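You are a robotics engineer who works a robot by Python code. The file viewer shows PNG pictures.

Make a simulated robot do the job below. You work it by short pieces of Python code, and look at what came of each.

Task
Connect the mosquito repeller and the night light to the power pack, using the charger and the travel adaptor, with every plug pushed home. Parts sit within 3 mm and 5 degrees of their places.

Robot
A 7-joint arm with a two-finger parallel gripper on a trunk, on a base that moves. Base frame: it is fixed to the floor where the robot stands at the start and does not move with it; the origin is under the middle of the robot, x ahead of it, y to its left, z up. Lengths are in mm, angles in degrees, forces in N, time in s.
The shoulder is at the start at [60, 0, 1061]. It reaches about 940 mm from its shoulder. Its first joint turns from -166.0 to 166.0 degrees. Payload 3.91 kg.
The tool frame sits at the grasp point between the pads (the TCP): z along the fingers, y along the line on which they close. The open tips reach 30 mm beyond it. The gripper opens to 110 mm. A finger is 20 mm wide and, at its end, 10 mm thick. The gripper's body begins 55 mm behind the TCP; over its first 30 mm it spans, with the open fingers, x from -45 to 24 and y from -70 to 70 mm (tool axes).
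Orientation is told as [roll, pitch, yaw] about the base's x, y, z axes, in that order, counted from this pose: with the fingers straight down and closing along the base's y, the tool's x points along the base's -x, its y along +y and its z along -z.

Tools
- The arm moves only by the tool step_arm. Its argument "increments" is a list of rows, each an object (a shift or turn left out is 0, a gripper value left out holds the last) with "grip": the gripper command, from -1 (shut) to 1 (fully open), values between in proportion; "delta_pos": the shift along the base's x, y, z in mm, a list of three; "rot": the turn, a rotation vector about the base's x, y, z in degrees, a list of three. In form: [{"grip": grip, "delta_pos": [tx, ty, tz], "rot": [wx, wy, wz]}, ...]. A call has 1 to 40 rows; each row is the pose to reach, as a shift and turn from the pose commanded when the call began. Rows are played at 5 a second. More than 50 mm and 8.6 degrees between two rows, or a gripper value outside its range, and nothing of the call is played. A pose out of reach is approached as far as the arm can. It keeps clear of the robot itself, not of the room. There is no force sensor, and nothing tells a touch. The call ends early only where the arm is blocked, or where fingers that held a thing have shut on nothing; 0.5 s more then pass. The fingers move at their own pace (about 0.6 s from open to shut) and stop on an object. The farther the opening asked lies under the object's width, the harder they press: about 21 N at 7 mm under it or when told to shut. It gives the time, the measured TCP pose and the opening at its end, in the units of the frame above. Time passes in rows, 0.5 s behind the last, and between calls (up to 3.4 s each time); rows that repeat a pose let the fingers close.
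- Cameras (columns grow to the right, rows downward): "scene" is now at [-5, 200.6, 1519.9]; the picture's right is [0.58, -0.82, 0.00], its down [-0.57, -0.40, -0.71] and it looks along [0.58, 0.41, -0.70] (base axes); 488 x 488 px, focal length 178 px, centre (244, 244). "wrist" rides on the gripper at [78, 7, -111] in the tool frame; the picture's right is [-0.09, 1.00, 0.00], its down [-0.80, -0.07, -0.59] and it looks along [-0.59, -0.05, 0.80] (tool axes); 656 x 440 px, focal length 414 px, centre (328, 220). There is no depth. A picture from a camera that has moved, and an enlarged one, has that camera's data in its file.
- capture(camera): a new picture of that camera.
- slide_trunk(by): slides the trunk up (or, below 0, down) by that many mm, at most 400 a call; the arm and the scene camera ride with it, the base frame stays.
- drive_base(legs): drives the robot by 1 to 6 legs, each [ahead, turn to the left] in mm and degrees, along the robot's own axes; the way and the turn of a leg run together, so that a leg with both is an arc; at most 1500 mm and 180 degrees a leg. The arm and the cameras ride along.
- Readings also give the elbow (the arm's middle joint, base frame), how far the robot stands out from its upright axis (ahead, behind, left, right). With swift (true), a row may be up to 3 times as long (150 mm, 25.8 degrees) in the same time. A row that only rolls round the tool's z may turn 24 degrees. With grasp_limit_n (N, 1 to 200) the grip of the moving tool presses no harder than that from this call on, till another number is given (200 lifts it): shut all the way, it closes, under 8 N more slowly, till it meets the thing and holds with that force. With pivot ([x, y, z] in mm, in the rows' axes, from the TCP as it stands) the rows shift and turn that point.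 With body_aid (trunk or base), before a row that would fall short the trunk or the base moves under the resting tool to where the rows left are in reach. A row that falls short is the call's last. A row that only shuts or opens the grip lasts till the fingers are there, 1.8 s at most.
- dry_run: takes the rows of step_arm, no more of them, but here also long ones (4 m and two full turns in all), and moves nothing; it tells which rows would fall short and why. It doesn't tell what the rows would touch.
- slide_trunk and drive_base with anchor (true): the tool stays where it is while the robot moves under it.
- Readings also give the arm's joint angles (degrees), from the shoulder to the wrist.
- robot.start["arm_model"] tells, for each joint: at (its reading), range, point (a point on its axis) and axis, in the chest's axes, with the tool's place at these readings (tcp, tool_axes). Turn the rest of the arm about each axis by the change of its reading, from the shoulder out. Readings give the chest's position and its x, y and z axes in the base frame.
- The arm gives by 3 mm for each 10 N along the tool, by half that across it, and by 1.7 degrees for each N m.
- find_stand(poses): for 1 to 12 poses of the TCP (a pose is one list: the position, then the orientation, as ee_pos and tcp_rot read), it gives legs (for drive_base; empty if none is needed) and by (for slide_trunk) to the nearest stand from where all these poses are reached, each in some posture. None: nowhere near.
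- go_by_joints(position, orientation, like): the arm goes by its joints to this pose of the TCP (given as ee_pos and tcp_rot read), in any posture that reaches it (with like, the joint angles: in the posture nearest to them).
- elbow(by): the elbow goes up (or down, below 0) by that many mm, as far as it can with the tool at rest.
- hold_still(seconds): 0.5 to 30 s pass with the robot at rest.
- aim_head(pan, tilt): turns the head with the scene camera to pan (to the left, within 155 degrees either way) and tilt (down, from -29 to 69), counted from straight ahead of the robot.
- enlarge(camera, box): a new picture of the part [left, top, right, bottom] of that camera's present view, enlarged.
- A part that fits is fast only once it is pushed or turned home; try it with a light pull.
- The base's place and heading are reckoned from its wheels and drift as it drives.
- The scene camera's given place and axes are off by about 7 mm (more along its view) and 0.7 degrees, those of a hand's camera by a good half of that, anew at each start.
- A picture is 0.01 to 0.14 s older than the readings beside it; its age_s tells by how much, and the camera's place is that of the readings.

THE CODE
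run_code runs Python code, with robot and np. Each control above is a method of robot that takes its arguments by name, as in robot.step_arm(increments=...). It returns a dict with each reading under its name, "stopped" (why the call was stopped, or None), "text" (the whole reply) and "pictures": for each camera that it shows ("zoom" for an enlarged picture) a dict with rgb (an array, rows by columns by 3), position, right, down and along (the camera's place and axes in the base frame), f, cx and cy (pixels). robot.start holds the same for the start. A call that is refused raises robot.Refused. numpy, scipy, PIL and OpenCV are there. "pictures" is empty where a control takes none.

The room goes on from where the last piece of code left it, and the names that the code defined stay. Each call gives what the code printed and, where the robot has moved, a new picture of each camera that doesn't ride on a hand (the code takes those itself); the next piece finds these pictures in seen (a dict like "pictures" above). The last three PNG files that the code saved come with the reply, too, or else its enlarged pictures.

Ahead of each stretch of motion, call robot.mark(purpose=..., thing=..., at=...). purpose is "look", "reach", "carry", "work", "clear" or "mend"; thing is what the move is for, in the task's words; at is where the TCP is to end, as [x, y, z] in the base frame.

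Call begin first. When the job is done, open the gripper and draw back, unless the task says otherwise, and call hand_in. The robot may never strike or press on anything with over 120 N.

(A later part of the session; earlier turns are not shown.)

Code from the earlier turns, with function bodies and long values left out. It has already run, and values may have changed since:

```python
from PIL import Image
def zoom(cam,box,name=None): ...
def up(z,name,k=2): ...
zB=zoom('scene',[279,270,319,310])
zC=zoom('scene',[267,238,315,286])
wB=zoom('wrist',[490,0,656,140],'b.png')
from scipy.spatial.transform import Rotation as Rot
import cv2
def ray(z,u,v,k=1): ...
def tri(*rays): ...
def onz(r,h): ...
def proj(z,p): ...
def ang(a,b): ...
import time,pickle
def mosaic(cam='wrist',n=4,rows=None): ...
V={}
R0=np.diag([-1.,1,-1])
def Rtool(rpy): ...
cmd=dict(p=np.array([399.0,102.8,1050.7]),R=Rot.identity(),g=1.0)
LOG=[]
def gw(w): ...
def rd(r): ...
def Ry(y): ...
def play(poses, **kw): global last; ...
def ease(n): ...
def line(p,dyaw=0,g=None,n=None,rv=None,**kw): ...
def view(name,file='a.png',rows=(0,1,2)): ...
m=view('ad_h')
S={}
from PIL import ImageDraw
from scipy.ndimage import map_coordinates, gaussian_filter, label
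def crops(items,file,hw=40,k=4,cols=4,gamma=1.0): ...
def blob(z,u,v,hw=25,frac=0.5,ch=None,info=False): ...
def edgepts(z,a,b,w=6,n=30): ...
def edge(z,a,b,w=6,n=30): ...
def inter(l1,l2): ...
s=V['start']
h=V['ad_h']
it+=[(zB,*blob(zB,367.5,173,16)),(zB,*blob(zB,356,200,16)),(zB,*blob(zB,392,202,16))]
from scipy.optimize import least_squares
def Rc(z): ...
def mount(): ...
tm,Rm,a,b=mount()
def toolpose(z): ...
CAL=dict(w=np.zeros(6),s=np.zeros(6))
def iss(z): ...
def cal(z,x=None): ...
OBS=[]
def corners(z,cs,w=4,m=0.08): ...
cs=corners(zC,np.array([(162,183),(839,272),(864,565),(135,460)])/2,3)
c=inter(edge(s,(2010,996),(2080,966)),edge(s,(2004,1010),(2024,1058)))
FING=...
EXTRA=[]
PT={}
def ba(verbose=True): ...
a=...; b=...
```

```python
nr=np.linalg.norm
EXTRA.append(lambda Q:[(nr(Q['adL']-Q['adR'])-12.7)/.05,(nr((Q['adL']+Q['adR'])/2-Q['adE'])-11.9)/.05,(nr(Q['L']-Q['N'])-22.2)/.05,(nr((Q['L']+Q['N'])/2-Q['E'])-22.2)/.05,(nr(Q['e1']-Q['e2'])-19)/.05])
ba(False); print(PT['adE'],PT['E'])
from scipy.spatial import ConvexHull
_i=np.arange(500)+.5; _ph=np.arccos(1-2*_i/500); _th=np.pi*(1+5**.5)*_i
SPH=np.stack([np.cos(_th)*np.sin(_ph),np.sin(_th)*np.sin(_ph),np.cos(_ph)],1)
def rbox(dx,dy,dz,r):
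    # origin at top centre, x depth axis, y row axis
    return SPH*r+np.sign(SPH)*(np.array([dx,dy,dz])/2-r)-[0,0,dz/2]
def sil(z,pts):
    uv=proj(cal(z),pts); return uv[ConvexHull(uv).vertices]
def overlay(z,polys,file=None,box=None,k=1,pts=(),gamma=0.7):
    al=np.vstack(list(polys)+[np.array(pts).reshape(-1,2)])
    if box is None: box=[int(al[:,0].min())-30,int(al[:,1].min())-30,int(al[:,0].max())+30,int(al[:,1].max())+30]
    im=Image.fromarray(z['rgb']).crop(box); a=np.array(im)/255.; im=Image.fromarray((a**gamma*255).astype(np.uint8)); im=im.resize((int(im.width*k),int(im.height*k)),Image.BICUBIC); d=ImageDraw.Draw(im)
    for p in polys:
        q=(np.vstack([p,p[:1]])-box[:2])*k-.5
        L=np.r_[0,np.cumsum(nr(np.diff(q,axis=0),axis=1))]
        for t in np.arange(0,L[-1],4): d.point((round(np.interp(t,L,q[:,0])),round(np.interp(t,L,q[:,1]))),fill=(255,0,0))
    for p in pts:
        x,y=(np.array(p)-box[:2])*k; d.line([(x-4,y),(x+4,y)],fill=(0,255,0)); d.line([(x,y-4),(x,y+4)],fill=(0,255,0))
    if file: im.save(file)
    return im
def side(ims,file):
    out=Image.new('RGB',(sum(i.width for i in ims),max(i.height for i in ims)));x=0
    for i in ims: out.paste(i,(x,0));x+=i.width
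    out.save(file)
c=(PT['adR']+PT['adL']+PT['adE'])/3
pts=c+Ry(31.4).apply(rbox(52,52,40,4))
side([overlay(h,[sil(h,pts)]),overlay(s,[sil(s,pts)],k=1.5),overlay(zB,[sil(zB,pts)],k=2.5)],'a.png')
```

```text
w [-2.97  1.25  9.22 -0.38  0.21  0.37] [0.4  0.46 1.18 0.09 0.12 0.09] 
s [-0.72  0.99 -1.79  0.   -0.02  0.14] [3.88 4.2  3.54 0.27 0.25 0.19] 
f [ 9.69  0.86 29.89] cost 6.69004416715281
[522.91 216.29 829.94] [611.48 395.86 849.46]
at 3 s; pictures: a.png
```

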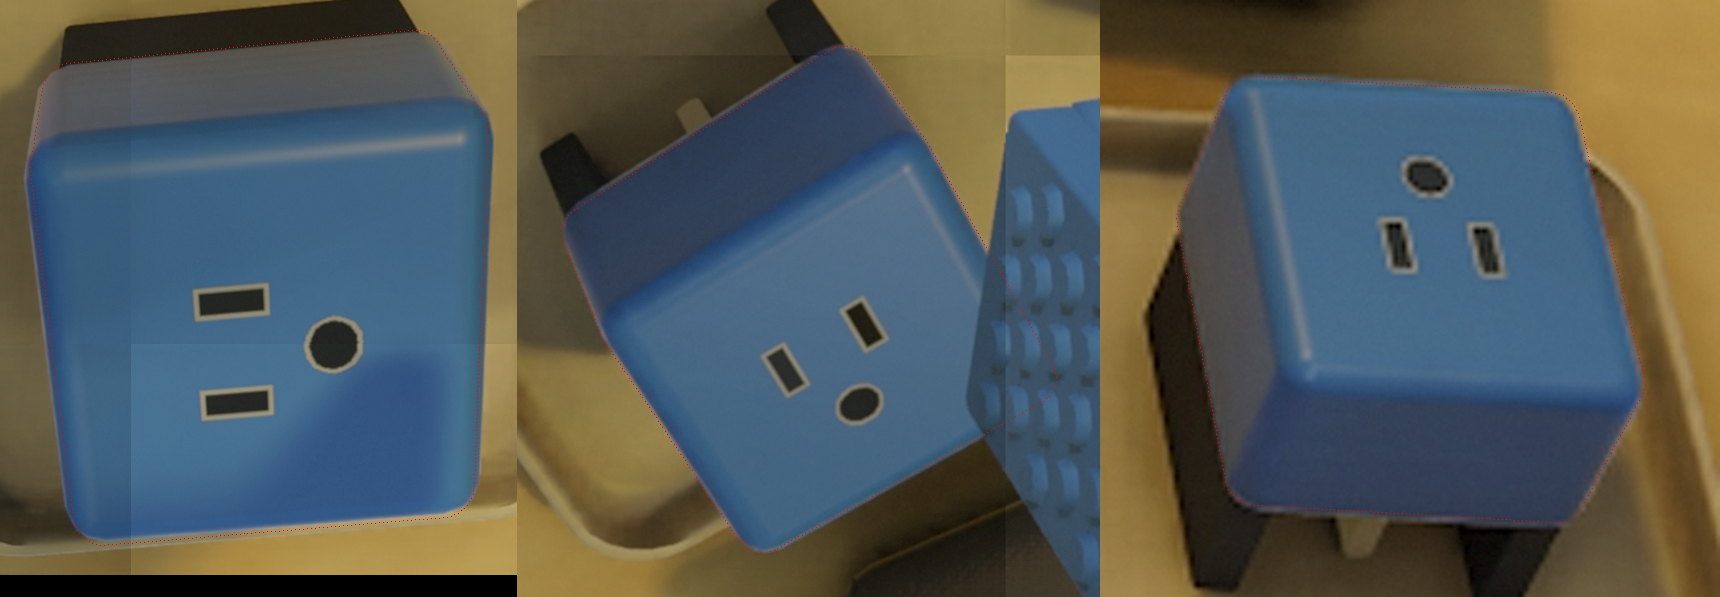

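```python
def polyd(poly,q):
    a=poly;b=np.roll(poly,-1,0);t=b-a;n=np.stack([t[:,1],-t[:,0]],1);n/=nr(n,axis=1)[:,None]
    return (q@n.T-(a*n).sum(1)).max(1)
def siledges(z,poly,w,n=120,ming=1.0,mask=None):
    q=np.vstack([poly,poly[:1]]);L=np.r_[0,np.cumsum(nr(np.diff(q,axis=0),axis=1))];out=[]
    at=lambda t:np.array([np.interp(t%L[-1],L,q[:,0]),np.interp(t%L[-1],L,q[:,1])])
    ss=np.arange(-w-2,w+2.01,0.25)
    for t in np.linspace(0,L[-1],n,endpoint=False):
        c=at(t);tt=at(t+2)-at(t-2);tt/=nr(tt);nn=np.array([tt[1],-tt[0]])
        if not(w+3<c[0]<z['rgb'].shape[1]-w-3 and w+3<c[1]<z['rgb'].shape[0]-w-3): continue
        if mask is not None and not mask(*c): continue
        qq=c[None,None]+ss[:,None,None]*nn+np.arange(-2,3)[None,:,None]*tt
        u0,v0=max(int(c[0])-w-8,0),max(int(c[1])-w-8,0); sub=z['rgb'][v0:v0+2*w+18,u0:u0+2*w+18].astype(float)
        pr=np.stack([map_coordinates(sub[...,i],[qq[...,1]-.5-v0,qq[...,0]-.5-u0],order=1,mode='nearest').mean(1) for i in range(3)],1)
        g=nr(np.gradient(gaussian_filter(pr,(3,0)),axis=0),axis=1); i=8+np.argmax(g[8:-8])
        if g[i]<ming or i in(8,len(g)-9): continue
        out.append(c+nn*ss[i])
    return np.array(out).reshape(-1,2)
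def silfit(model,x0,sig,views,ws=(8,4,3),masks=None):
    x0=np.array(x0,float);x=x0.copy();sig=np.array(sig,float)
    for w in ws:
        E=[siledges(z,sil(z,model(x,z)),w,mask=(masks[i] if masks else None)) for i,z in enumerate(views)]
        f=lambda x:np.concatenate([(x-x0)/sig]+[polyd(sil(z,model(x,z)),e) for z,e in zip(views,E)])
        o=least_squares(f,x,loss='cauchy',f_scale=1.0,diff_step=None);x=o.x
    print('fit',x,'\n sd',np.sqrt(np.diag(np.linalg.pinv(o.jac.T@o.jac))),'med',np.median(np.abs(o.fun)).round(2),[len(e) for e in E])
    return x
mod=lambda x,z:x[:3]+Ry(x[3]).apply(rbox(*x[4:8]))
xa=silfit(mod,[*c,31.4,52,52,40,4],[3,3,3,3,3,3,3,2],[h,s,zB],masks=[None,lambda u,v:not(u>1925 and v>560),None])
print(c,Ry(-xa[3]).apply(c-xa[:3]))
def box(cx,cy,z0,z1,dx,dy): return np.array([[cx+i*dx/2,cy+j*dy/2,z] for i in(-1,1) for j in(-1,1) for z in(z0,z1)])
pin=xa[:3]+Ry(xa[3]).apply(box(-14.8,0,-40,-40-22.7,8,4))
side([overlay(s,[sil(s,pin)],k=6),overlay(zB,[sil(zB,pin)],k=6),overlay(S['ad_h'],[sil(S['ad_h'],pin)],k=6)],'a.png')
```

```text
fit [516.18 212.18 829.78  31.35  53.52  51.49  40.8    4.79] 
 sd [0.03 0.02 0.12 0.06 0.06 0.07 0.2  0.14] med 0.29 [120, 95, 119]
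[516.14 212.15 829.94] [-0.05 -0.    0.17]
at 3 s; pictures: a.png
```

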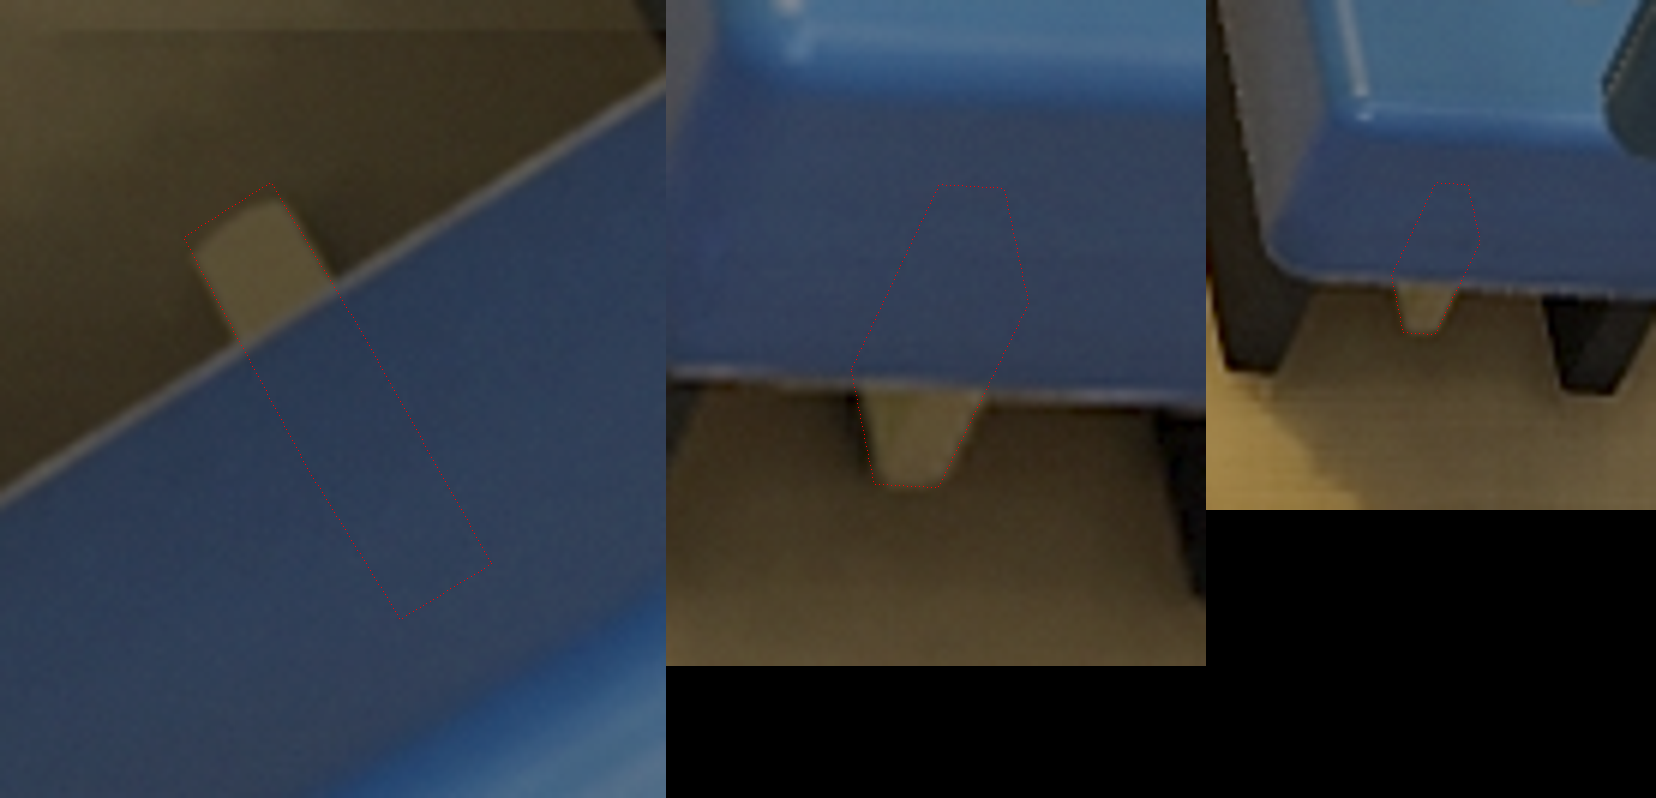

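```python
def sm(t): t=np.clip(t,0,1); return 0.5-0.5*np.cos(np.pi*t)
def descend(p,dyaw=0,g=None,n=8,fxy=0.55,close=True):
    p=np.array(p,float);d=p-cmd['p'];g=cmd['g'] if g is None else g;ps=[]
    for t in np.arange(1,n+1)/n:
        a=sm(t/fxy); ps.append((cmd['p']+d*[a,a,sm(t)],[0,0,dyaw*a],cmd['g']+(g-cmd['g'])*a))
    if close: ps+=[(p,[0,0,dyaw],g),(p,[0,0,dyaw],-1)]
    return play(ps)
robot.mark(purpose='reach',thing='travel adaptor',at=[516.2,212.2,825])
descend([515.8,212.8,825.4],0)
g=view('ad_g'); p,Rt=toolpose(g); print(p,Rot.from_matrix(Rt@R0).as_euler('xyz',degrees=True))
S['ad_g']=zoom('scene',[270,240,350,320]); up(S['ad_g'],'b.png')
```

```text
t 5.7 stopped None cmd [515.8 212.8 825.4] [  0.    0.  -58.7] 
    {'ee_pos': [515.2, 213.6, 824.0], 'tcp_rot': [-0.2, 0.1, -58.4], 'width': 53.6, 'joint angles': [-27.7, 43.8, -3.4, 105.0, 4.7, 31.5, 79.8], 'chest position': [0.3, -0.0, 1061.4]}
[516.3  214.35 824.99] [ -0.2    0.03 -58.65]
at 6 s; pictures: scene, a.png, b.png
```

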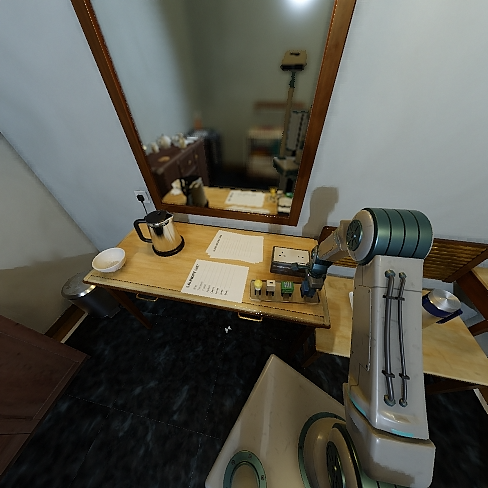

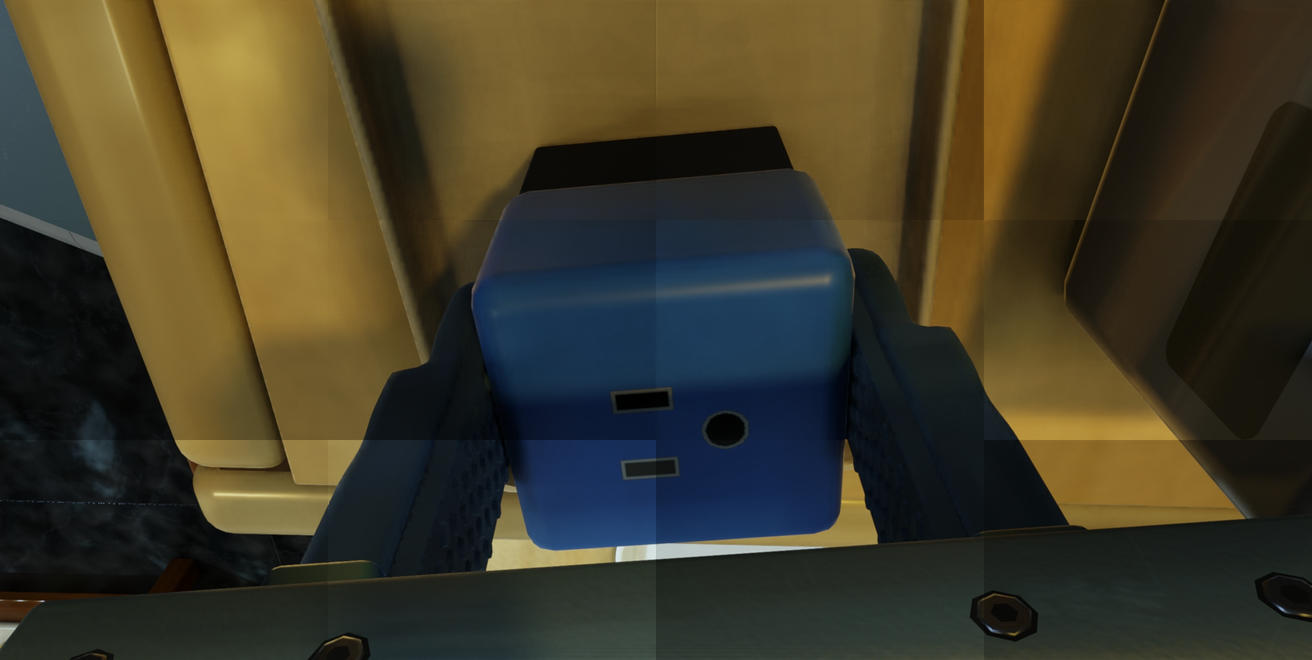

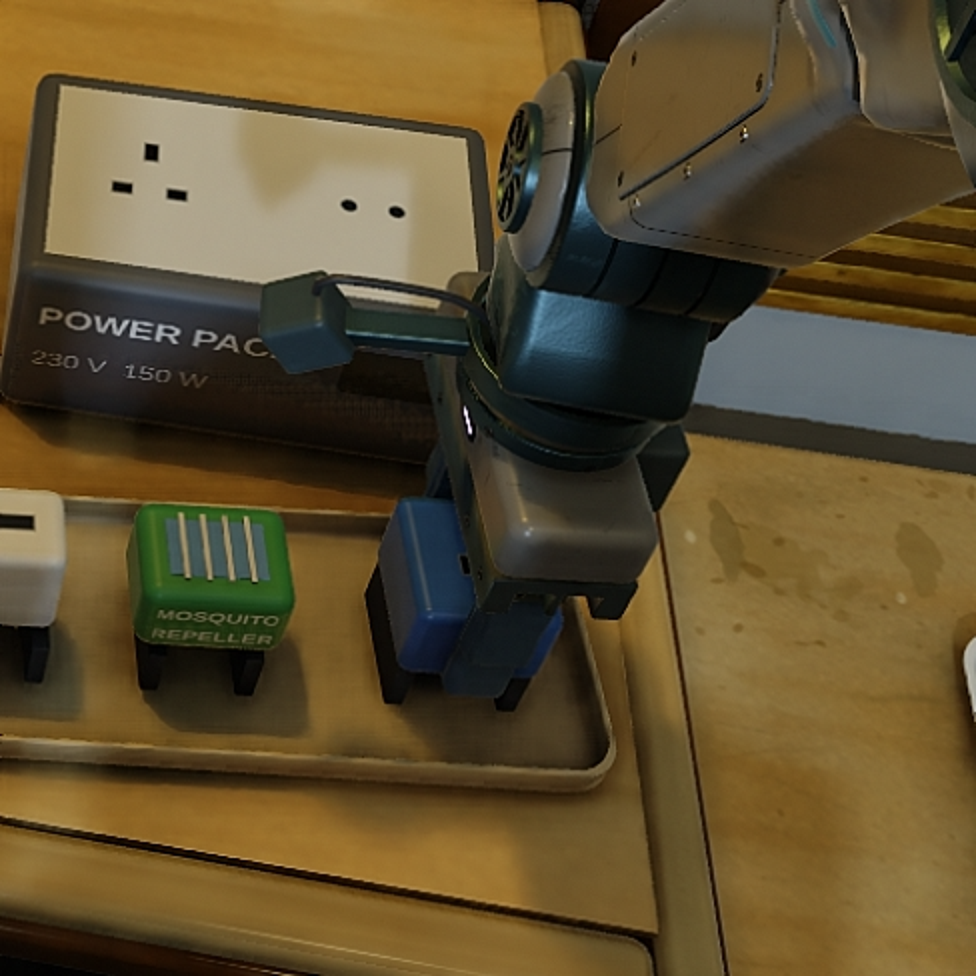

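```python
def trap(n,ramp=3):
    v=np.array([min(1,(i+1)/(ramp+1),(n-i)/(ramp+1)) for i in range(n)]); return np.cumsum(v)/v.sum()
def carry(p,dyaw,ztop=None,nl=3,nz=8,g=None,n=None,nd=5,gfirst=None):
    p=np.array(p,float);p0=cmd['p'].copy();ztop=p[2] if ztop is None else ztop
    g0=cmd['g'] if gfirst is None else gfirst;g=g0 if g is None else g
    if n is None: n=int(max(np.ceil(abs(dyaw)/8.3),np.ceil(nr((p-p0)[:2])/30)))+3
    a=np.r_[np.zeros(nl),trap(n)];N=len(a);ps=[]
    if gfirst is not None: ps.append((p0,[0,0,0],g0))
    for i in range(N):
        z=p0[2]+(ztop-p0[2])*sm((i+1)/nz)+(p[2]-ztop)*sm((i+1-(N-nd))/nd)
        ps.append((np.r_[(p0+(p-p0)*a[i])[:2],z],[0,0,dyaw*a[i]],g0+(g-g0)*a[i]))
    return ps
def yawof(R): return R.as_euler('xyz',degrees=True)[2]
def tp(z):
    p,Rt=toolpose(z); print('tool by camera',p,Rot.from_matrix(Rt@R0).as_euler('xyz',degrees=True))
uk=(PT['E']+PT['L']+PT['N'])/3; print(uk)
ps=carry([uk[0],uk[1],975],114.27+58.7)
print([round(q[0][2]) for q in ps],len(ps))
robot.mark(purpose='carry',thing='travel adaptor',at=[float(uk[0]),float(uk[1]),885])
play(ps)
m=view('ad_c'); tp(m)
S['ad_c']=zoom('scene',[250,205,330,285]); up(S['ad_c'],'b.png')
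```

```text
[597.98 389.79 849.46]
[831, 847, 872, 900, 929, 953, 969, 975, 975, 975, 975, 975, 975, 975, 975, 975, 975, 975, 975, 975, 975, 975, 975, 975, 975, 975, 975] 27
t 11.6 stopped None cmd [597.98 389.79 975.  ] [  0.     0.   114.27] 
    {'ee_pos': [596.7, 390.8, 973.4], 'tcp_rot': [0.2, 0.1, 114.4], 'width': 53.6, 'joint angles': [-20.6, 55.9, 34.0, 58.2, -29.0, 73.4, -63.8], 'chest position': [0.4, -0.0, 1061.4]}
tool by camera [596.46 390.67 972.86] [  0.15   0.02 114.23]
at 12 s; pictures: scene, a.png, b.png
```

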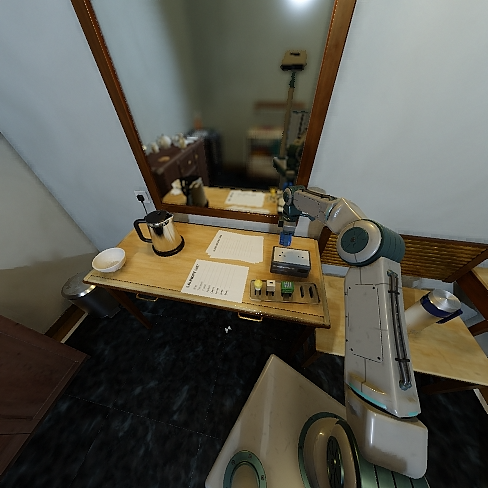

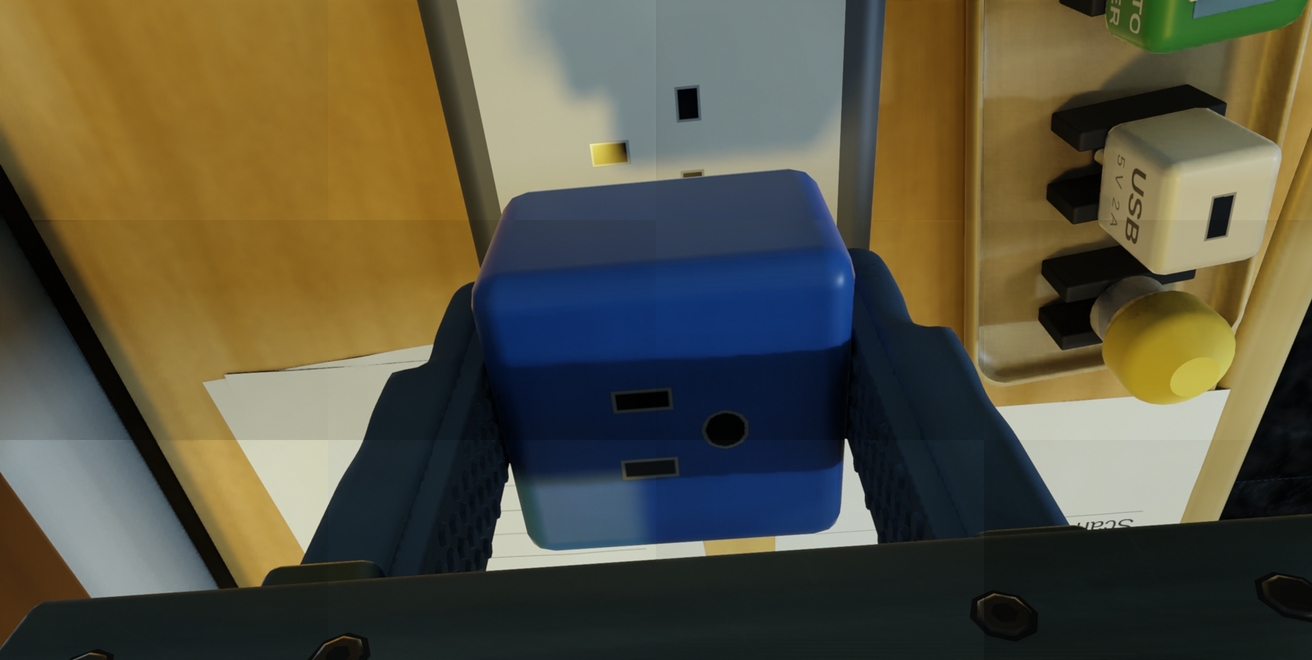

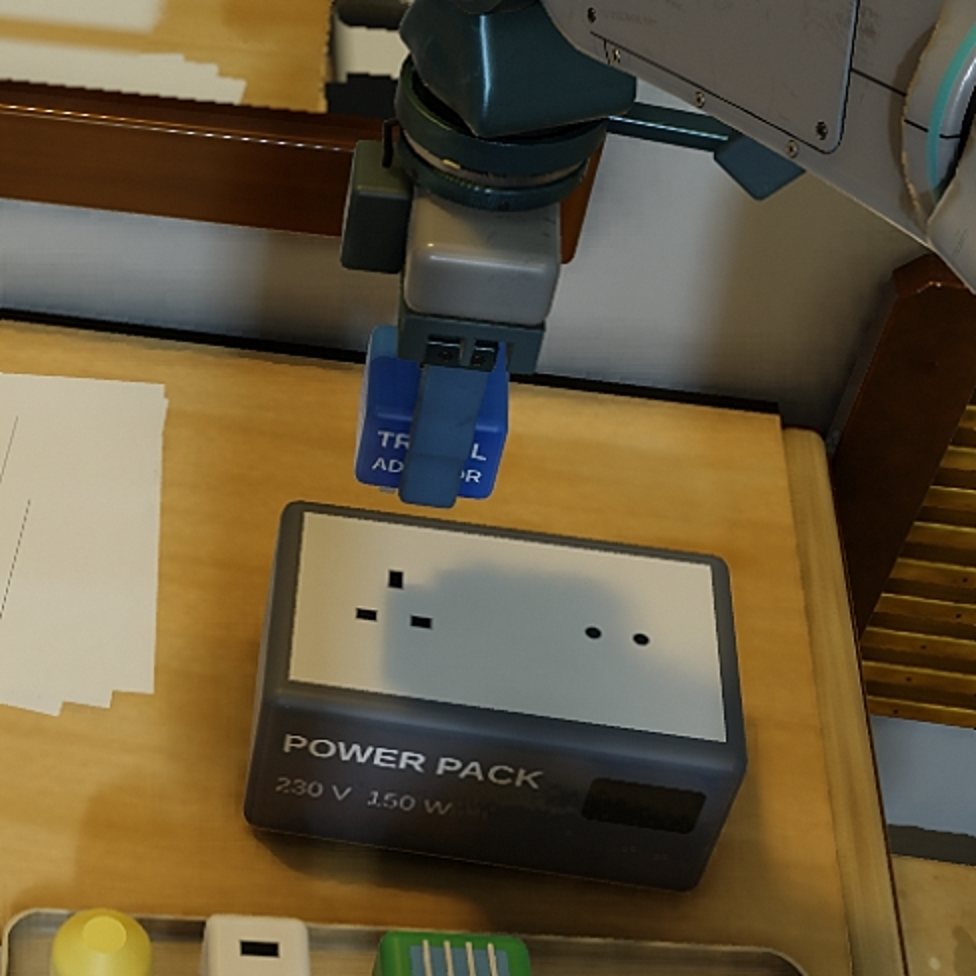

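```python
print(last['elbow'])
m=V['ad_c']
def quadc(cs): 
    H_=lambda p:np.r_[p,1]
    return inter(np.cross(H_(cs[0]),H_(cs[2])),np.cross(H_(cs[1]),H_(cs[3])))
qE=corners(m,[(1179,286),(1256,280),(1260,327),(1182,332)],2,0.2)
qN=corners(m,[(1350,174),(1399,171),(1401,241),(1354,245)],2,0.2)
qU=corners(m,[(2423,391),(2473,383),(2456,474),(2407,483)],2,0.2)
crops([(m,*quadc(qE)),(m,*quadc(qN)),(m,*blob(m,1376,208,50)),(m,*blob(m,2440,432,70))],'a.png',hw=60,k=3)
zz=zoom('wrist',[510,30,656,210],'b.png'); V_ch1=zz
zz=zoom('wrist',[535,45,645,140],'c.png'); V_ch2=zz
print(mount())
```

```text
[364.0, 138.9, 1244.2]
(array([  78.93,    7.43, -112.15]), array([[-0.09, -0.8 , -0.59],
       [ 1.  , -0.07, -0.05],
       [ 0.  , -0.59,  0.8 ]]), array([[  78.9 ,    6.6 , -111.91],
       [  78.79,    7.13, -112.28],
       [  79.01,    8.52, -112.99],
       [  79.  ,    7.48, -111.44]]), array([[-0.11,  0.04, -0.1 ],
       [ 0.08,  0.03, -0.11],
       [-0.02, -0.03,  0.15],
       [ 0.04, -0.04,  0.07]]))
at 12 s; pictures: a.png, b.png, c.png
```

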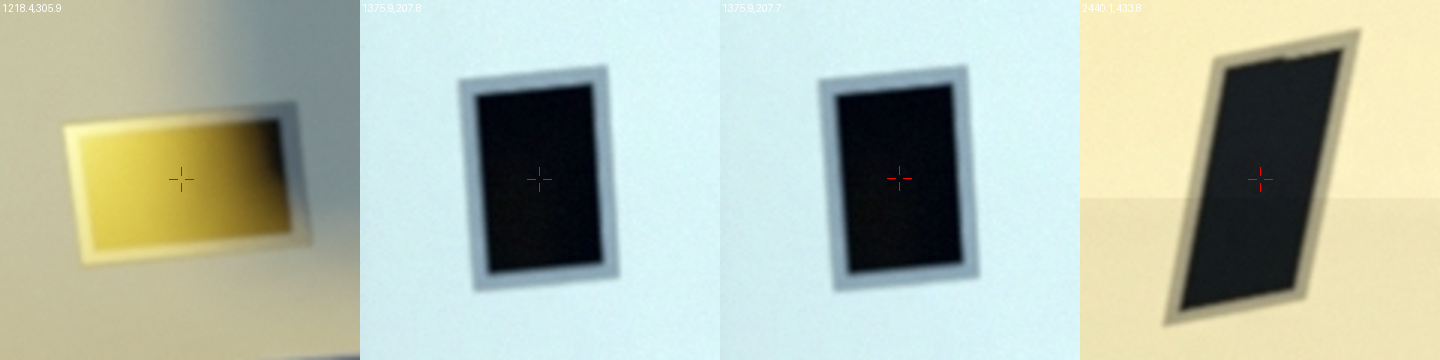

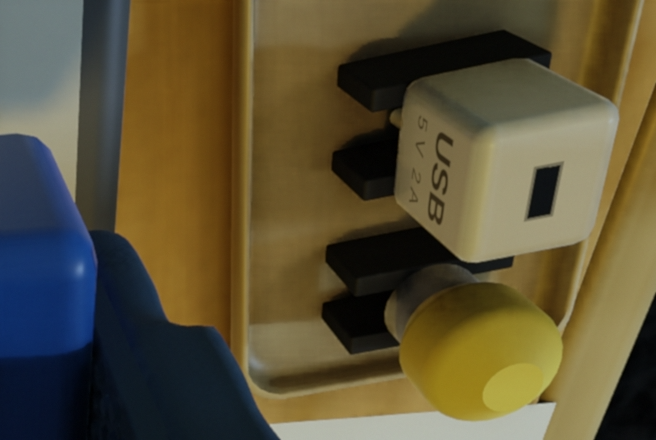

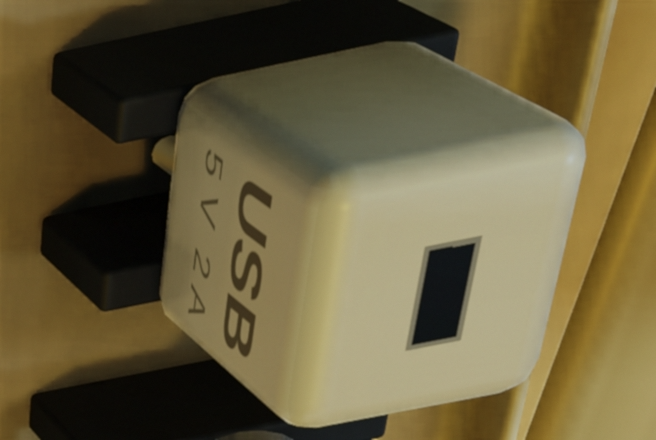

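```python
tm,Rm,_,_=mount()
class BA:
    def __init__(s): s.x={};s.pr={};s.f={}
    def add(s,n,v,sig):
        v=np.array(v,float); s.x[n]=v.copy(); s.pr[n]=(v.copy(),np.ones_like(v)*np.array(sig,float))
    def solve(s,free=None,show=2.0):
        free=list(s.x) if free is None else free; idx={};k=0
        for n in free: idx[n]=slice(k,k+len(s.x[n]));k+=len(s.x[n])
        class Tr(dict):
            def __getitem__(d,n): used.add(n); return dict.__getitem__(d,n)
        deps={}
        for fn,f in s.f.items():
            used=set(); f(Tr(s.x)); u=[n for n in used if n in idx]
            if u: deps[fn]=u
        def X(v): d=dict(s.x); d.update({n:v[i] for n,i in idx.items()}); return d
        p0=np.concatenate([s.pr[n][0] for n in free]);sg=np.concatenate([s.pr[n][1] for n in free])
        def res(v): d=X(v); return np.concatenate([(v-p0)/sg]+[np.ravel(s.f[fn](d)) for fn in deps])
        def jac(v):
            d=X(v);J=[np.diag(1/sg)]
            for fn,u in deps.items():
                r0=np.ravel(s.f[fn](d));j=np.zeros((len(r0),k))
                for n in u:
                    for i in range(len(d[n])):
                        e=dict(d);e[n]=d[n].copy();e[n][i]+=1e-4;j[:,idx[n].start+i]=(np.ravel(s.f[fn](e))-r0)/1e-4
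                J.append(j)
            return np.vstack(J)
        o=least_squares(res,np.concatenate([s.x[n] for n in free]),jac,loss='soft_l1',f_scale=2,max_nfev=40,ftol=1e-5)
        s.x=X(o.x); s.C=np.linalg.pinv(o.jac.T@o.jac); s.idx=idx; sd=np.sqrt(np.diag(s.C)); s.sd={n:sd[i] for n,i in idx.items()}
        print('cost',round(o.cost,1),'n',len(o.fun)-k)
        for fn in deps:
            r=np.ravel(s.f[fn](s.x))
            if (np.abs(r).max() if len(r)<20 else 2*np.median(np.abs(r)))>show: print('  big',fn,r[:12])
    def show(s,*ns):
        for n in ns: print(n,s.x[n],'+-',s.sd.get(n))
B=BA()
def pose6(v): return v[:3],Rot.from_euler('xyz',v[3:6],degrees=True).as_matrix()
def T(x,n): p,R=pose6(x['T'+n]); return p,R@R0
def camx(x,z,n):
    if iss(z):
        R=Rc(z); p=z['position']+R@x['s'][:3]; R=R@Rot.from_rotvec(x['s'][3:],degrees=True).as_matrix()
        if 'sn'+n in x.keys(): p=p+x['sn'+n][:3]; R=R@Rot.from_rotvec(x['sn'+n][3:],degrees=True).as_matrix()
    else:
        p,Rt=T(x,n); p=p+Rt@x['M'][:3]; R=Rt@Rm@Rot.from_rotvec(x['M'][3:],degrees=True).as_matrix()
    return dict(position=p,right=R[:,0],down=R[:,1],along=R[:,2],f=z['f'],cx=z['cx'],cy=z['cy'],rgb=z['rgb'])
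B.add('M',np.r_[tm,0,0,0],[4,4,5,.4,.4,.4]); B.x['M']=np.r_[tm+Rm@CAL['w'][:3],CAL['w'][3:]]
B.add('Mg',np.r_[tm,0,0,0],[2,2,2,.4,.4,.4]); B.add('s',np.zeros(6),[5,5,8,.6,.6,.6]); B.add('fing',[10,.6,30],[.5,.4,.7])
SG=dict(ee=[.45]*3+[.1]*3,cam=[.3]*3+[.05]*3)
def addview(n):
    z=V[n]; e=np.r_[z['rd']['ee_pos'],z['rd']['tcp_rot']]; B.add('T'+n,e,100)
    B.f['ee'+n]=lambda x:(x['T'+n]-e)/SG['ee']
    Rg=Rc(z)
    def f(x):
        p,Rt=T(x,n); R=Rt@Rm@Rot.from_rotvec(x['Mg'][3:],degrees=True).as_matrix()
        return np.r_[p+Rt@x['Mg'][:3]-z['position'],Rot.from_matrix(R@Rg.T).as_rotvec(degrees=True)]/SG['cam']
    B.f['cam'+n]=f
def W(x,fr,n,pts):
    # frame fr: 'h_...' rides on the tool, else fixed in the room
    if fr=='tool': p,R=T(x,n); return p+np.array(pts)@R.T
    p,R=pose6(x[fr]); q=p+np.array(pts,float)@R.T
    if fr.startswith('h_'): p,R=pose6(x['T'+n]); q=p+q@R.T
    return q
ev=lambda f,x: f(x) if callable(f) else f
def obs(key,z,n,fr,pts,uv,sg): uv=np.array(uv,float); B.f[key]=lambda x:(proj(camx(x,z,n),W(x,fr,n,ev(pts,x)))-uv)/sg
def obsline(key,z,n,fr,ab,a,b,sg,w=5):
    l=edge(z,a,b,w); q=np.array([np.array(p)-l[:2]*(l[:2]@p+l[2]) for p in (np.array(a,float),np.array(b,float))])
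    def f(x):
        u=proj(camx(x,z,n),W(x,fr,n,ev(ab,x))); t=u[1]-u[0]; t/=nr(t); return (q-u[0])@[-t[1],t[0]]/sg
    B.f[key]=f; return q
for n in V: addview(n)
B.add('pack',[616.2,348.6,849.4,0,0,24.27],[20,20,20,.05,.05,5]); B.add('pd',[48.05,85.25,45,-45,0,0],[2,2,2,2,.3,.3])
UK=np.array([[14.8,0,0],[-7.4,11.1,0],[-7.4,-11.1,0]]); US=np.array([[7.933,0,0],[-3.967,6.35,0],[-3.967,-6.35,0]]); EU=np.array([[0,9.5,0],[0,-9.5,0]])
def PK(*ns):
    def f(x):
        a,b,u,e,ux,ex=x['pd']; d=dict(BL=[a,b,0],BR=[a,-b,0],FR=[-a,-b,0],FL=[-a,b,0],E=UK[0]+[ux,u,0.1],L=UK[1]+[ux,u,.1],N=UK[2]+[ux,u,.1],e1=EU[0]+[ex,e,.1],e2=EU[1]+[ex,e,.1],uk=[ux,u,0],eu=[ex,e,0])
        return np.array([d[n] for n in ns])
    return f
B.add('ad0',[516.2,212.2,829.9,0,0,31.4],[20,20,20,.1,.1,5])
vn=lambda z:'ad_h' if z is V['ad_h'] else 'start'
for i,(z,n,uv,sg) in enumerate(OBS):
    if n.startswith('ad'): obs(f'o{i}{n}',z,vn(z),'ad0',US[['adE','adL','adR'].index(n)],uv,sg)
    elif n[0]!='r': obs(f'o{i}{n}',z,vn(z),'pack',PK(n),uv,sg)
for i,(z,sx,sy,wd,uv) in enumerate(FING): obs(f'f{i}',z,vn(z),'tool',(lambda x,sx=sx,sy=sy,wd=wd:[sx*x['fing'][0],sy*(wd/2+x['fing'][1]),x['fing'][2]]),uv,2.5)
obs('cE',m,'ad_c','pack',PK('E'),(1220.3,307.4),1.0); obs('cN',m,'ad_c','pack',PK('N'),(1375.9,207.8),.6)
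print(obsline('cB',m,'ad_c','pack',PK('BL','BR'),(917,20),(996,390),.7,w=7),obsline('cF',m,'ad_c','pack',PK('FL','FR'),(1691,20),(1678,420),.7,w=7))
B.add('h_ad',[0,0,5,0,0,90],[10,10,10,.5,.5,3])
for n in('ad_g','ad_c'):
    z=V[n]; uv=[blob(z,1452,859,60,.6,ch=0),blob(z,1284,801,70,.6,ch=0),blob(z,1290,937,70,.6,ch=0)]
    qs=[corners(z,c,2,.15) for c in ([(1223,783),(1343,775),(1345,819),(1226,828)],[(1242,921),(1357,914),(1358,952),(1245,959)])]
    print(n,uv,[quadc(q) for q in qs])
crops([(m,1452,859),(m,*quadc(qs[0])),(m,*quadc(qs[1]))],'a.png',hw=75,k=3,gamma=.7)
print([(S[n]['position'],S[n]['along']*1000) for n in S],zC['position'],zC['along']*1000)
```

```text
[[917.12  19.97]
 [994.8  390.25]] [[1691.03   20.  ]
 [1674.7   419.87]]
ad_g [array([1450.95,  858.74]), array([1284.42,  801.92]), array([1309.65,  935.99])] [array([1284.08,  801.66]), array([1300.87,  936.81])]
ad_c [array([1451.06,  858.57]), array([1284.98,  801.33]), array([1301.61,  936.47])] [array([1284.38,  801.84]), array([1301.97,  936.89])]
[(array([  -4.8,  200.7, 1519.9]), array([ 581.9,  410.6, -702. ])), (array([  -5. ,  200.7, 1519.9]), array([ 582. ,  410.6, -701.9])), (array([  -4.9,  200.8, 1519.9]), array([ 582. ,  410.6, -702. ]))] [  -5.   200.6 1519.9] [ 582.   410.6 -701.9]
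at 12 s; pictures: a.png
```

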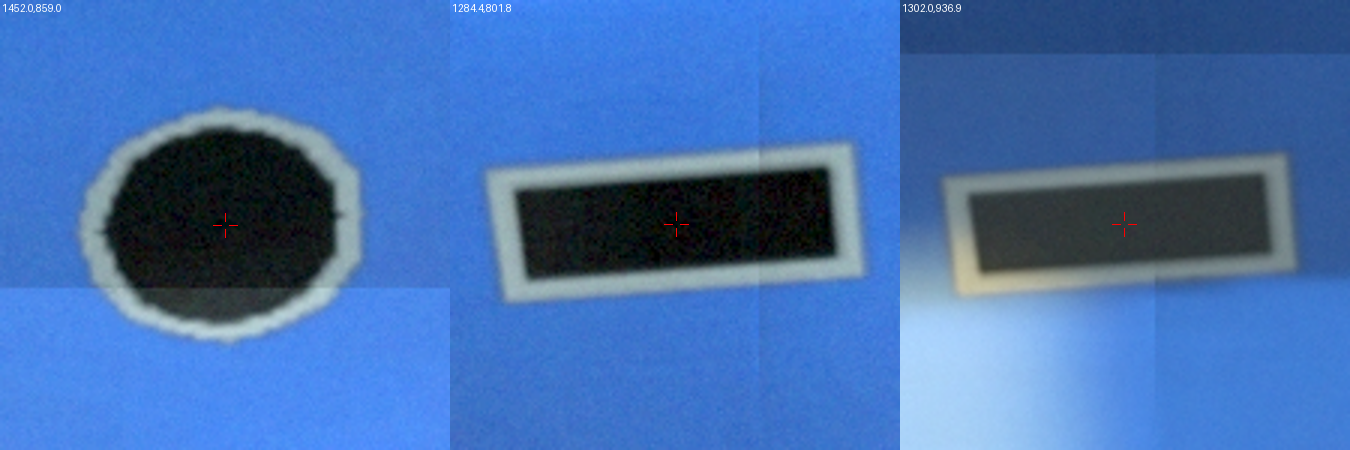

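```python
for n in('ad_g','ad_c'): obs('hold'+n,V[n],n,'h_ad',US,[(1451,858.6),(1284.3,801.7),(1301.2,936.8)],0.8)
B.f['adz']=lambda x:np.array([(W(x,'h_ad','ad_g',[0,0,0])[2]-x['ad0'][2])/.25,((W(x,'h_ad','ad_g',[0,0,0])-x['ad0'][:3])@[-.52,.854,0])/.3])
t=time.time();B.solve();print(time.time()-t)
def hull(uv): return uv[ConvexHull(uv).vertices]
def silx(x,z,n,fr,pts): return hull(proj(camx(x,z,n),W(x,fr,n,ev(pts,x))))
def obssil(key,z,n,fr,pts,w=5,mask=None,sg=2.0,N=60):
    e=siledges(z,silx(B.x,z,n,fr,pts),w,n=N,mask=mask,ming=0.6); B.f[key]=lambda x:polyd(silx(x,z,n,fr,pts),e)/sg; return e
B.add('add',[53.5,51.5,40.8,4.8],[2,2,2,1])
AD=lambda x:rbox(*x['add'])-[0,0,.15]
obssil('s1',h,'ad_h','ad0',AD);obssil('s2',s,'start','ad0',AD,mask=lambda u,v:not(u>1925 and v>560));obssil('s3',zB,'start','ad0',AD,w=3)
e1=obssil('s4',m,'ad_c','h_ad',AD,w=10,mask=lambda u,v:v<490 or v>940)
e2=obssil('s5',S['ad_c'],'ad_c','h_ad',AD,w=3,mask=lambda u,v:(u<192 and v>180) or (u>234 and v>195),sg=1,N=90)
B.solve();B.show('M','Mg','s','fing','pack','pd','ad0','h_ad','add',*['T'+n for n in V])
for n in V: print(n,B.f['ee'+n](B.x)*SG['ee'],B.f['cam'+n](B.x)*SG['cam'])
UKP=[box(-14.8,0,-41,-62.4,8,4),box(7.4,11.1,-41,-58.7,4,6.4),box(7.4,-11.1,-41,-58.7,4,6.4)]
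side([overlay(m,[silx(B.x,m,'ad_c','h_ad',AD)],pts=e1),overlay(S['ad_c'],[silx(B.x,S['ad_c'],'ad_c','h_ad',p) for p in [AD]+UKP],k=5)],'a.png')
def rel(n,fr,tip,tfr,tpt):
    def f(x):
        d=W(x,fr,n,tip)-W(x,tfr,n,ev(tpt,x)).ravel(); ax=W(x,fr,n,np.eye(3))-W(x,fr,n,[0,0,0]); bx=W(x,tfr,n,np.eye(3))-W(x,tfr,n,[0,0,0])
        if ax[0]@bx[0]<0: ax=ax*[[-1],[-1],[1]]
        return np.r_[d,Rot.from_matrix(ax.T@bx).as_rotvec(degrees=True)]
    r0=f(B.x);J=np.zeros((6,len(B.C)))
    for k,sl in B.idx.items():
        for i in range(len(B.x[k])):
            e=dict(B.x);e[k]=e[k].copy();e[k][i]+=1e-4;J[:,sl.start+i]=(f(e)-r0)/1e-4
    print('tip minus socket',r0,'+-',np.sqrt(np.diag(J@B.C@J.T))); return r0
r0=rel('ad_c','h_ad',[0,0,-62.4],'pack',PK('uk'))
```

```text
cost 13.1 n 126
0.5714759826660156
cost 47.3 n 371
M [  72.89    3.24 -105.9    -0.35    0.32    0.26] +- [0.41 0.34 0.88 0.1  0.11 0.08]
Mg [  78.94    7.56 -112.13    0.     -0.01    0.01] +- [0.28 0.29 0.31 0.06 0.06 0.06]
s [ 0.61  4.97 -0.88  0.16 -0.13 -0.09] +- [2.04 2.26 1.47 0.14 0.14 0.1 ]
fing [ 9.72  1.02 29.84] +- [0.1 0.2 0.7]
pack [615.2  348.7  849.62  -0.01   0.    24.49] +- [0.3  0.28 1.03 0.05 0.05 0.11]
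pd [ 48.02  85.08  45.   -44.98   0.09   0.09] +- [0.11 0.21 0.21 0.23 0.08 0.21]
ad0 [515.55 212.24 830.27   0.08   0.    31.5 ] +- [0.27 0.25 0.96 0.09 0.09 0.15]
h_ad [ 1.03 -0.19  5.5   0.24 -0.27 90.06] +- [0.32 0.13 0.89 0.15 0.17 0.15]
add [53.69 51.44 40.21  4.84] +- [0.13 0.15 0.22 0.17]
Tstart [ 399.17  102.37 1049.69    0.01    0.04    0.1 ] +- [0.3  0.32 0.32 0.07 0.06 0.07]
Tad_h [501.05 209.87 914.42  -0.18   0.12 -58.48] +- [0.25 0.27 0.3  0.06 0.06 0.07]
Tad_g [515.76 213.8  824.72  -0.2    0.07 -58.51] +- [0.34 0.3  0.33 0.06 0.06 0.07]
Tad_c [596.92 390.89 973.12   0.17   0.06 114.36] +- [0.29 0.29 0.33 0.06 0.06 0.07]
start [-0.03 -0.33 -0.31  0.11  0.04  0.1 ] [-0.    0.27 -0.02  0.    0.   -0.02]
ad_h [-0.35 -0.23  0.02 -0.08  0.02  0.12] [-0.05  0.11 -0.12 -0.01 -0.01 -0.  ]
ad_g [ 0.56  0.2   0.72  0.   -0.03 -0.11] [-0.12 -0.26 -0.17 -0.    0.01  0.02]
ad_c [ 0.22  0.09 -0.28 -0.03 -0.04 -0.04] [ 0.04  0.    0.36 -0.01  0.    0.01]
tip minus socket [-0.25  1.73 66.61 -0.45  0.28 -0.07] +- [0.2  0.2  0.43 0.16 0.18 0.15]
at 12 s; pictures: a.png
```

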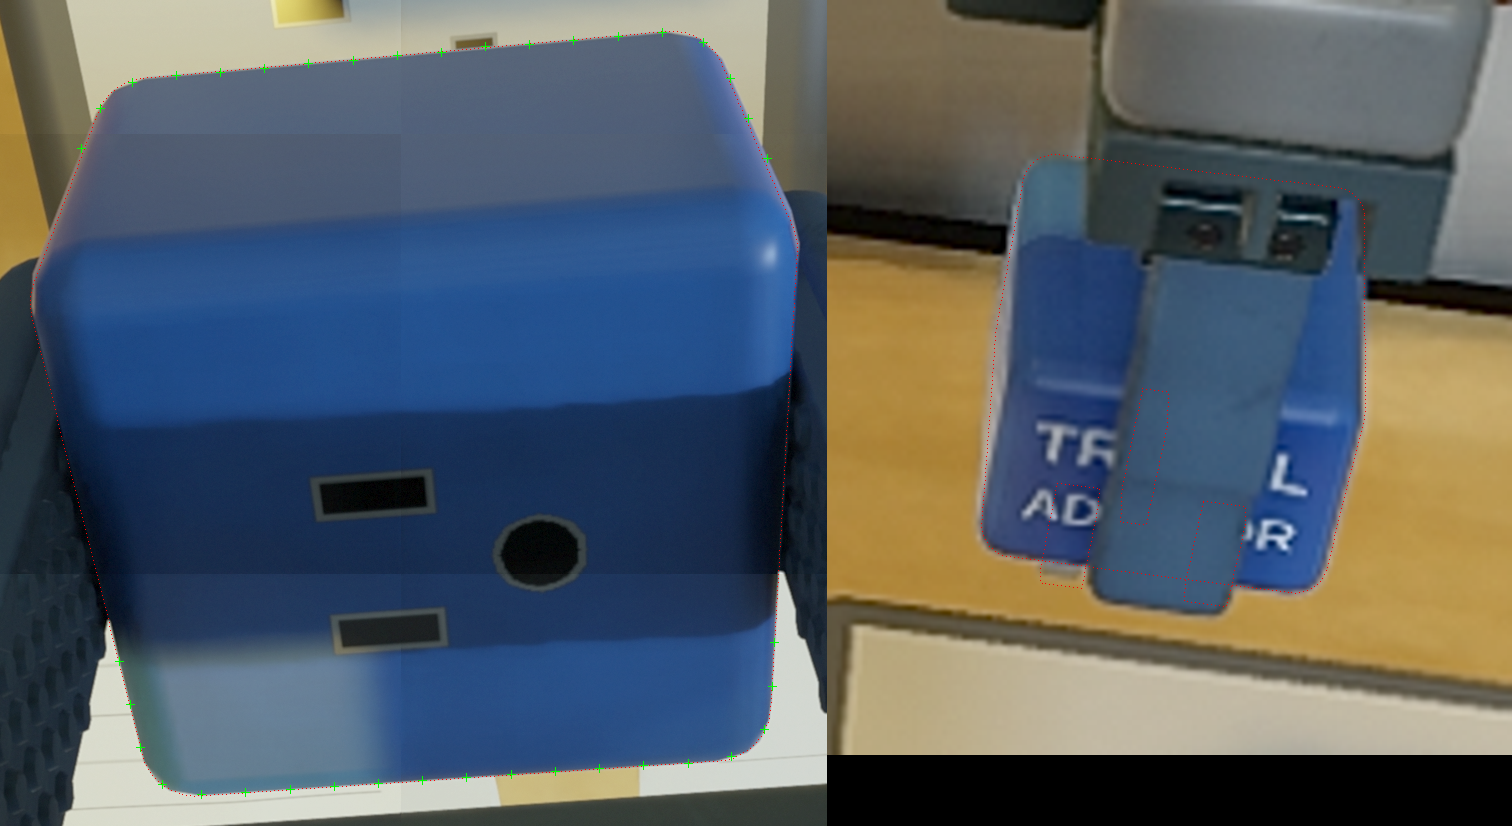

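```python
line(cmd['p']+[0.0,-1.9,-63.3],rv=[.35,-.2,.05],n=7)
m=view('ad_p'); tp(m); addview('ad_p')
S['ad_p']=zoom('scene',[250,215,330,295]); up(S['ad_p'],'b.png')
B.solve(['Tad_p'])
def packline(key,n,names,v0,v1,w=9):
    z=V[n];u=proj(camx(B.x,z,n),W(B.x,'pack',n,PK(*names)(B.x))); f=lambda v:u[0]+(u[1]-u[0])*(v-u[0,1])/(u[1,1]-u[0,1])
    q=obsline(key,z,n,'pack',PK(*names),f(v0),f(v1),.7,w=w); print(key,q-[f(v0),f(v1)]); return q
r0=rel('ad_p','h_ad',[0,0,-62.4],'pack',PK('uk'))
```

```text
t 13.3 stopped None cmd [597.98 387.89 911.7 ] [ -0.33  -0.24 114.32] 
    {'ee_pos': [596.2, 387.0, 911.5], 'tcp_rot': [-0.5, 0.1, 114.2], 'width': 53.6, 'joint angles': [-20.3, 59.1, 32.3, 62.5, -30.4, 65.8, -62.5], 'chest position': [0.4, 0.1, 1061.4]}
tool by camera [598.72 388.63 911.14] [ -0.18   0.02 114.24]
cost 15.2 n 12
  big eead_p [ 4.83  2.85 -0.55  2.99 -0.63  0.6 ]
tip minus socket [ 1.53 -0.71  4.74 -0.28 -0.05 -0.17] +- [0.45 0.39 0.26 0.05 0.05 0.05]
at 13 s; pictures: scene, a.png, b.png
```

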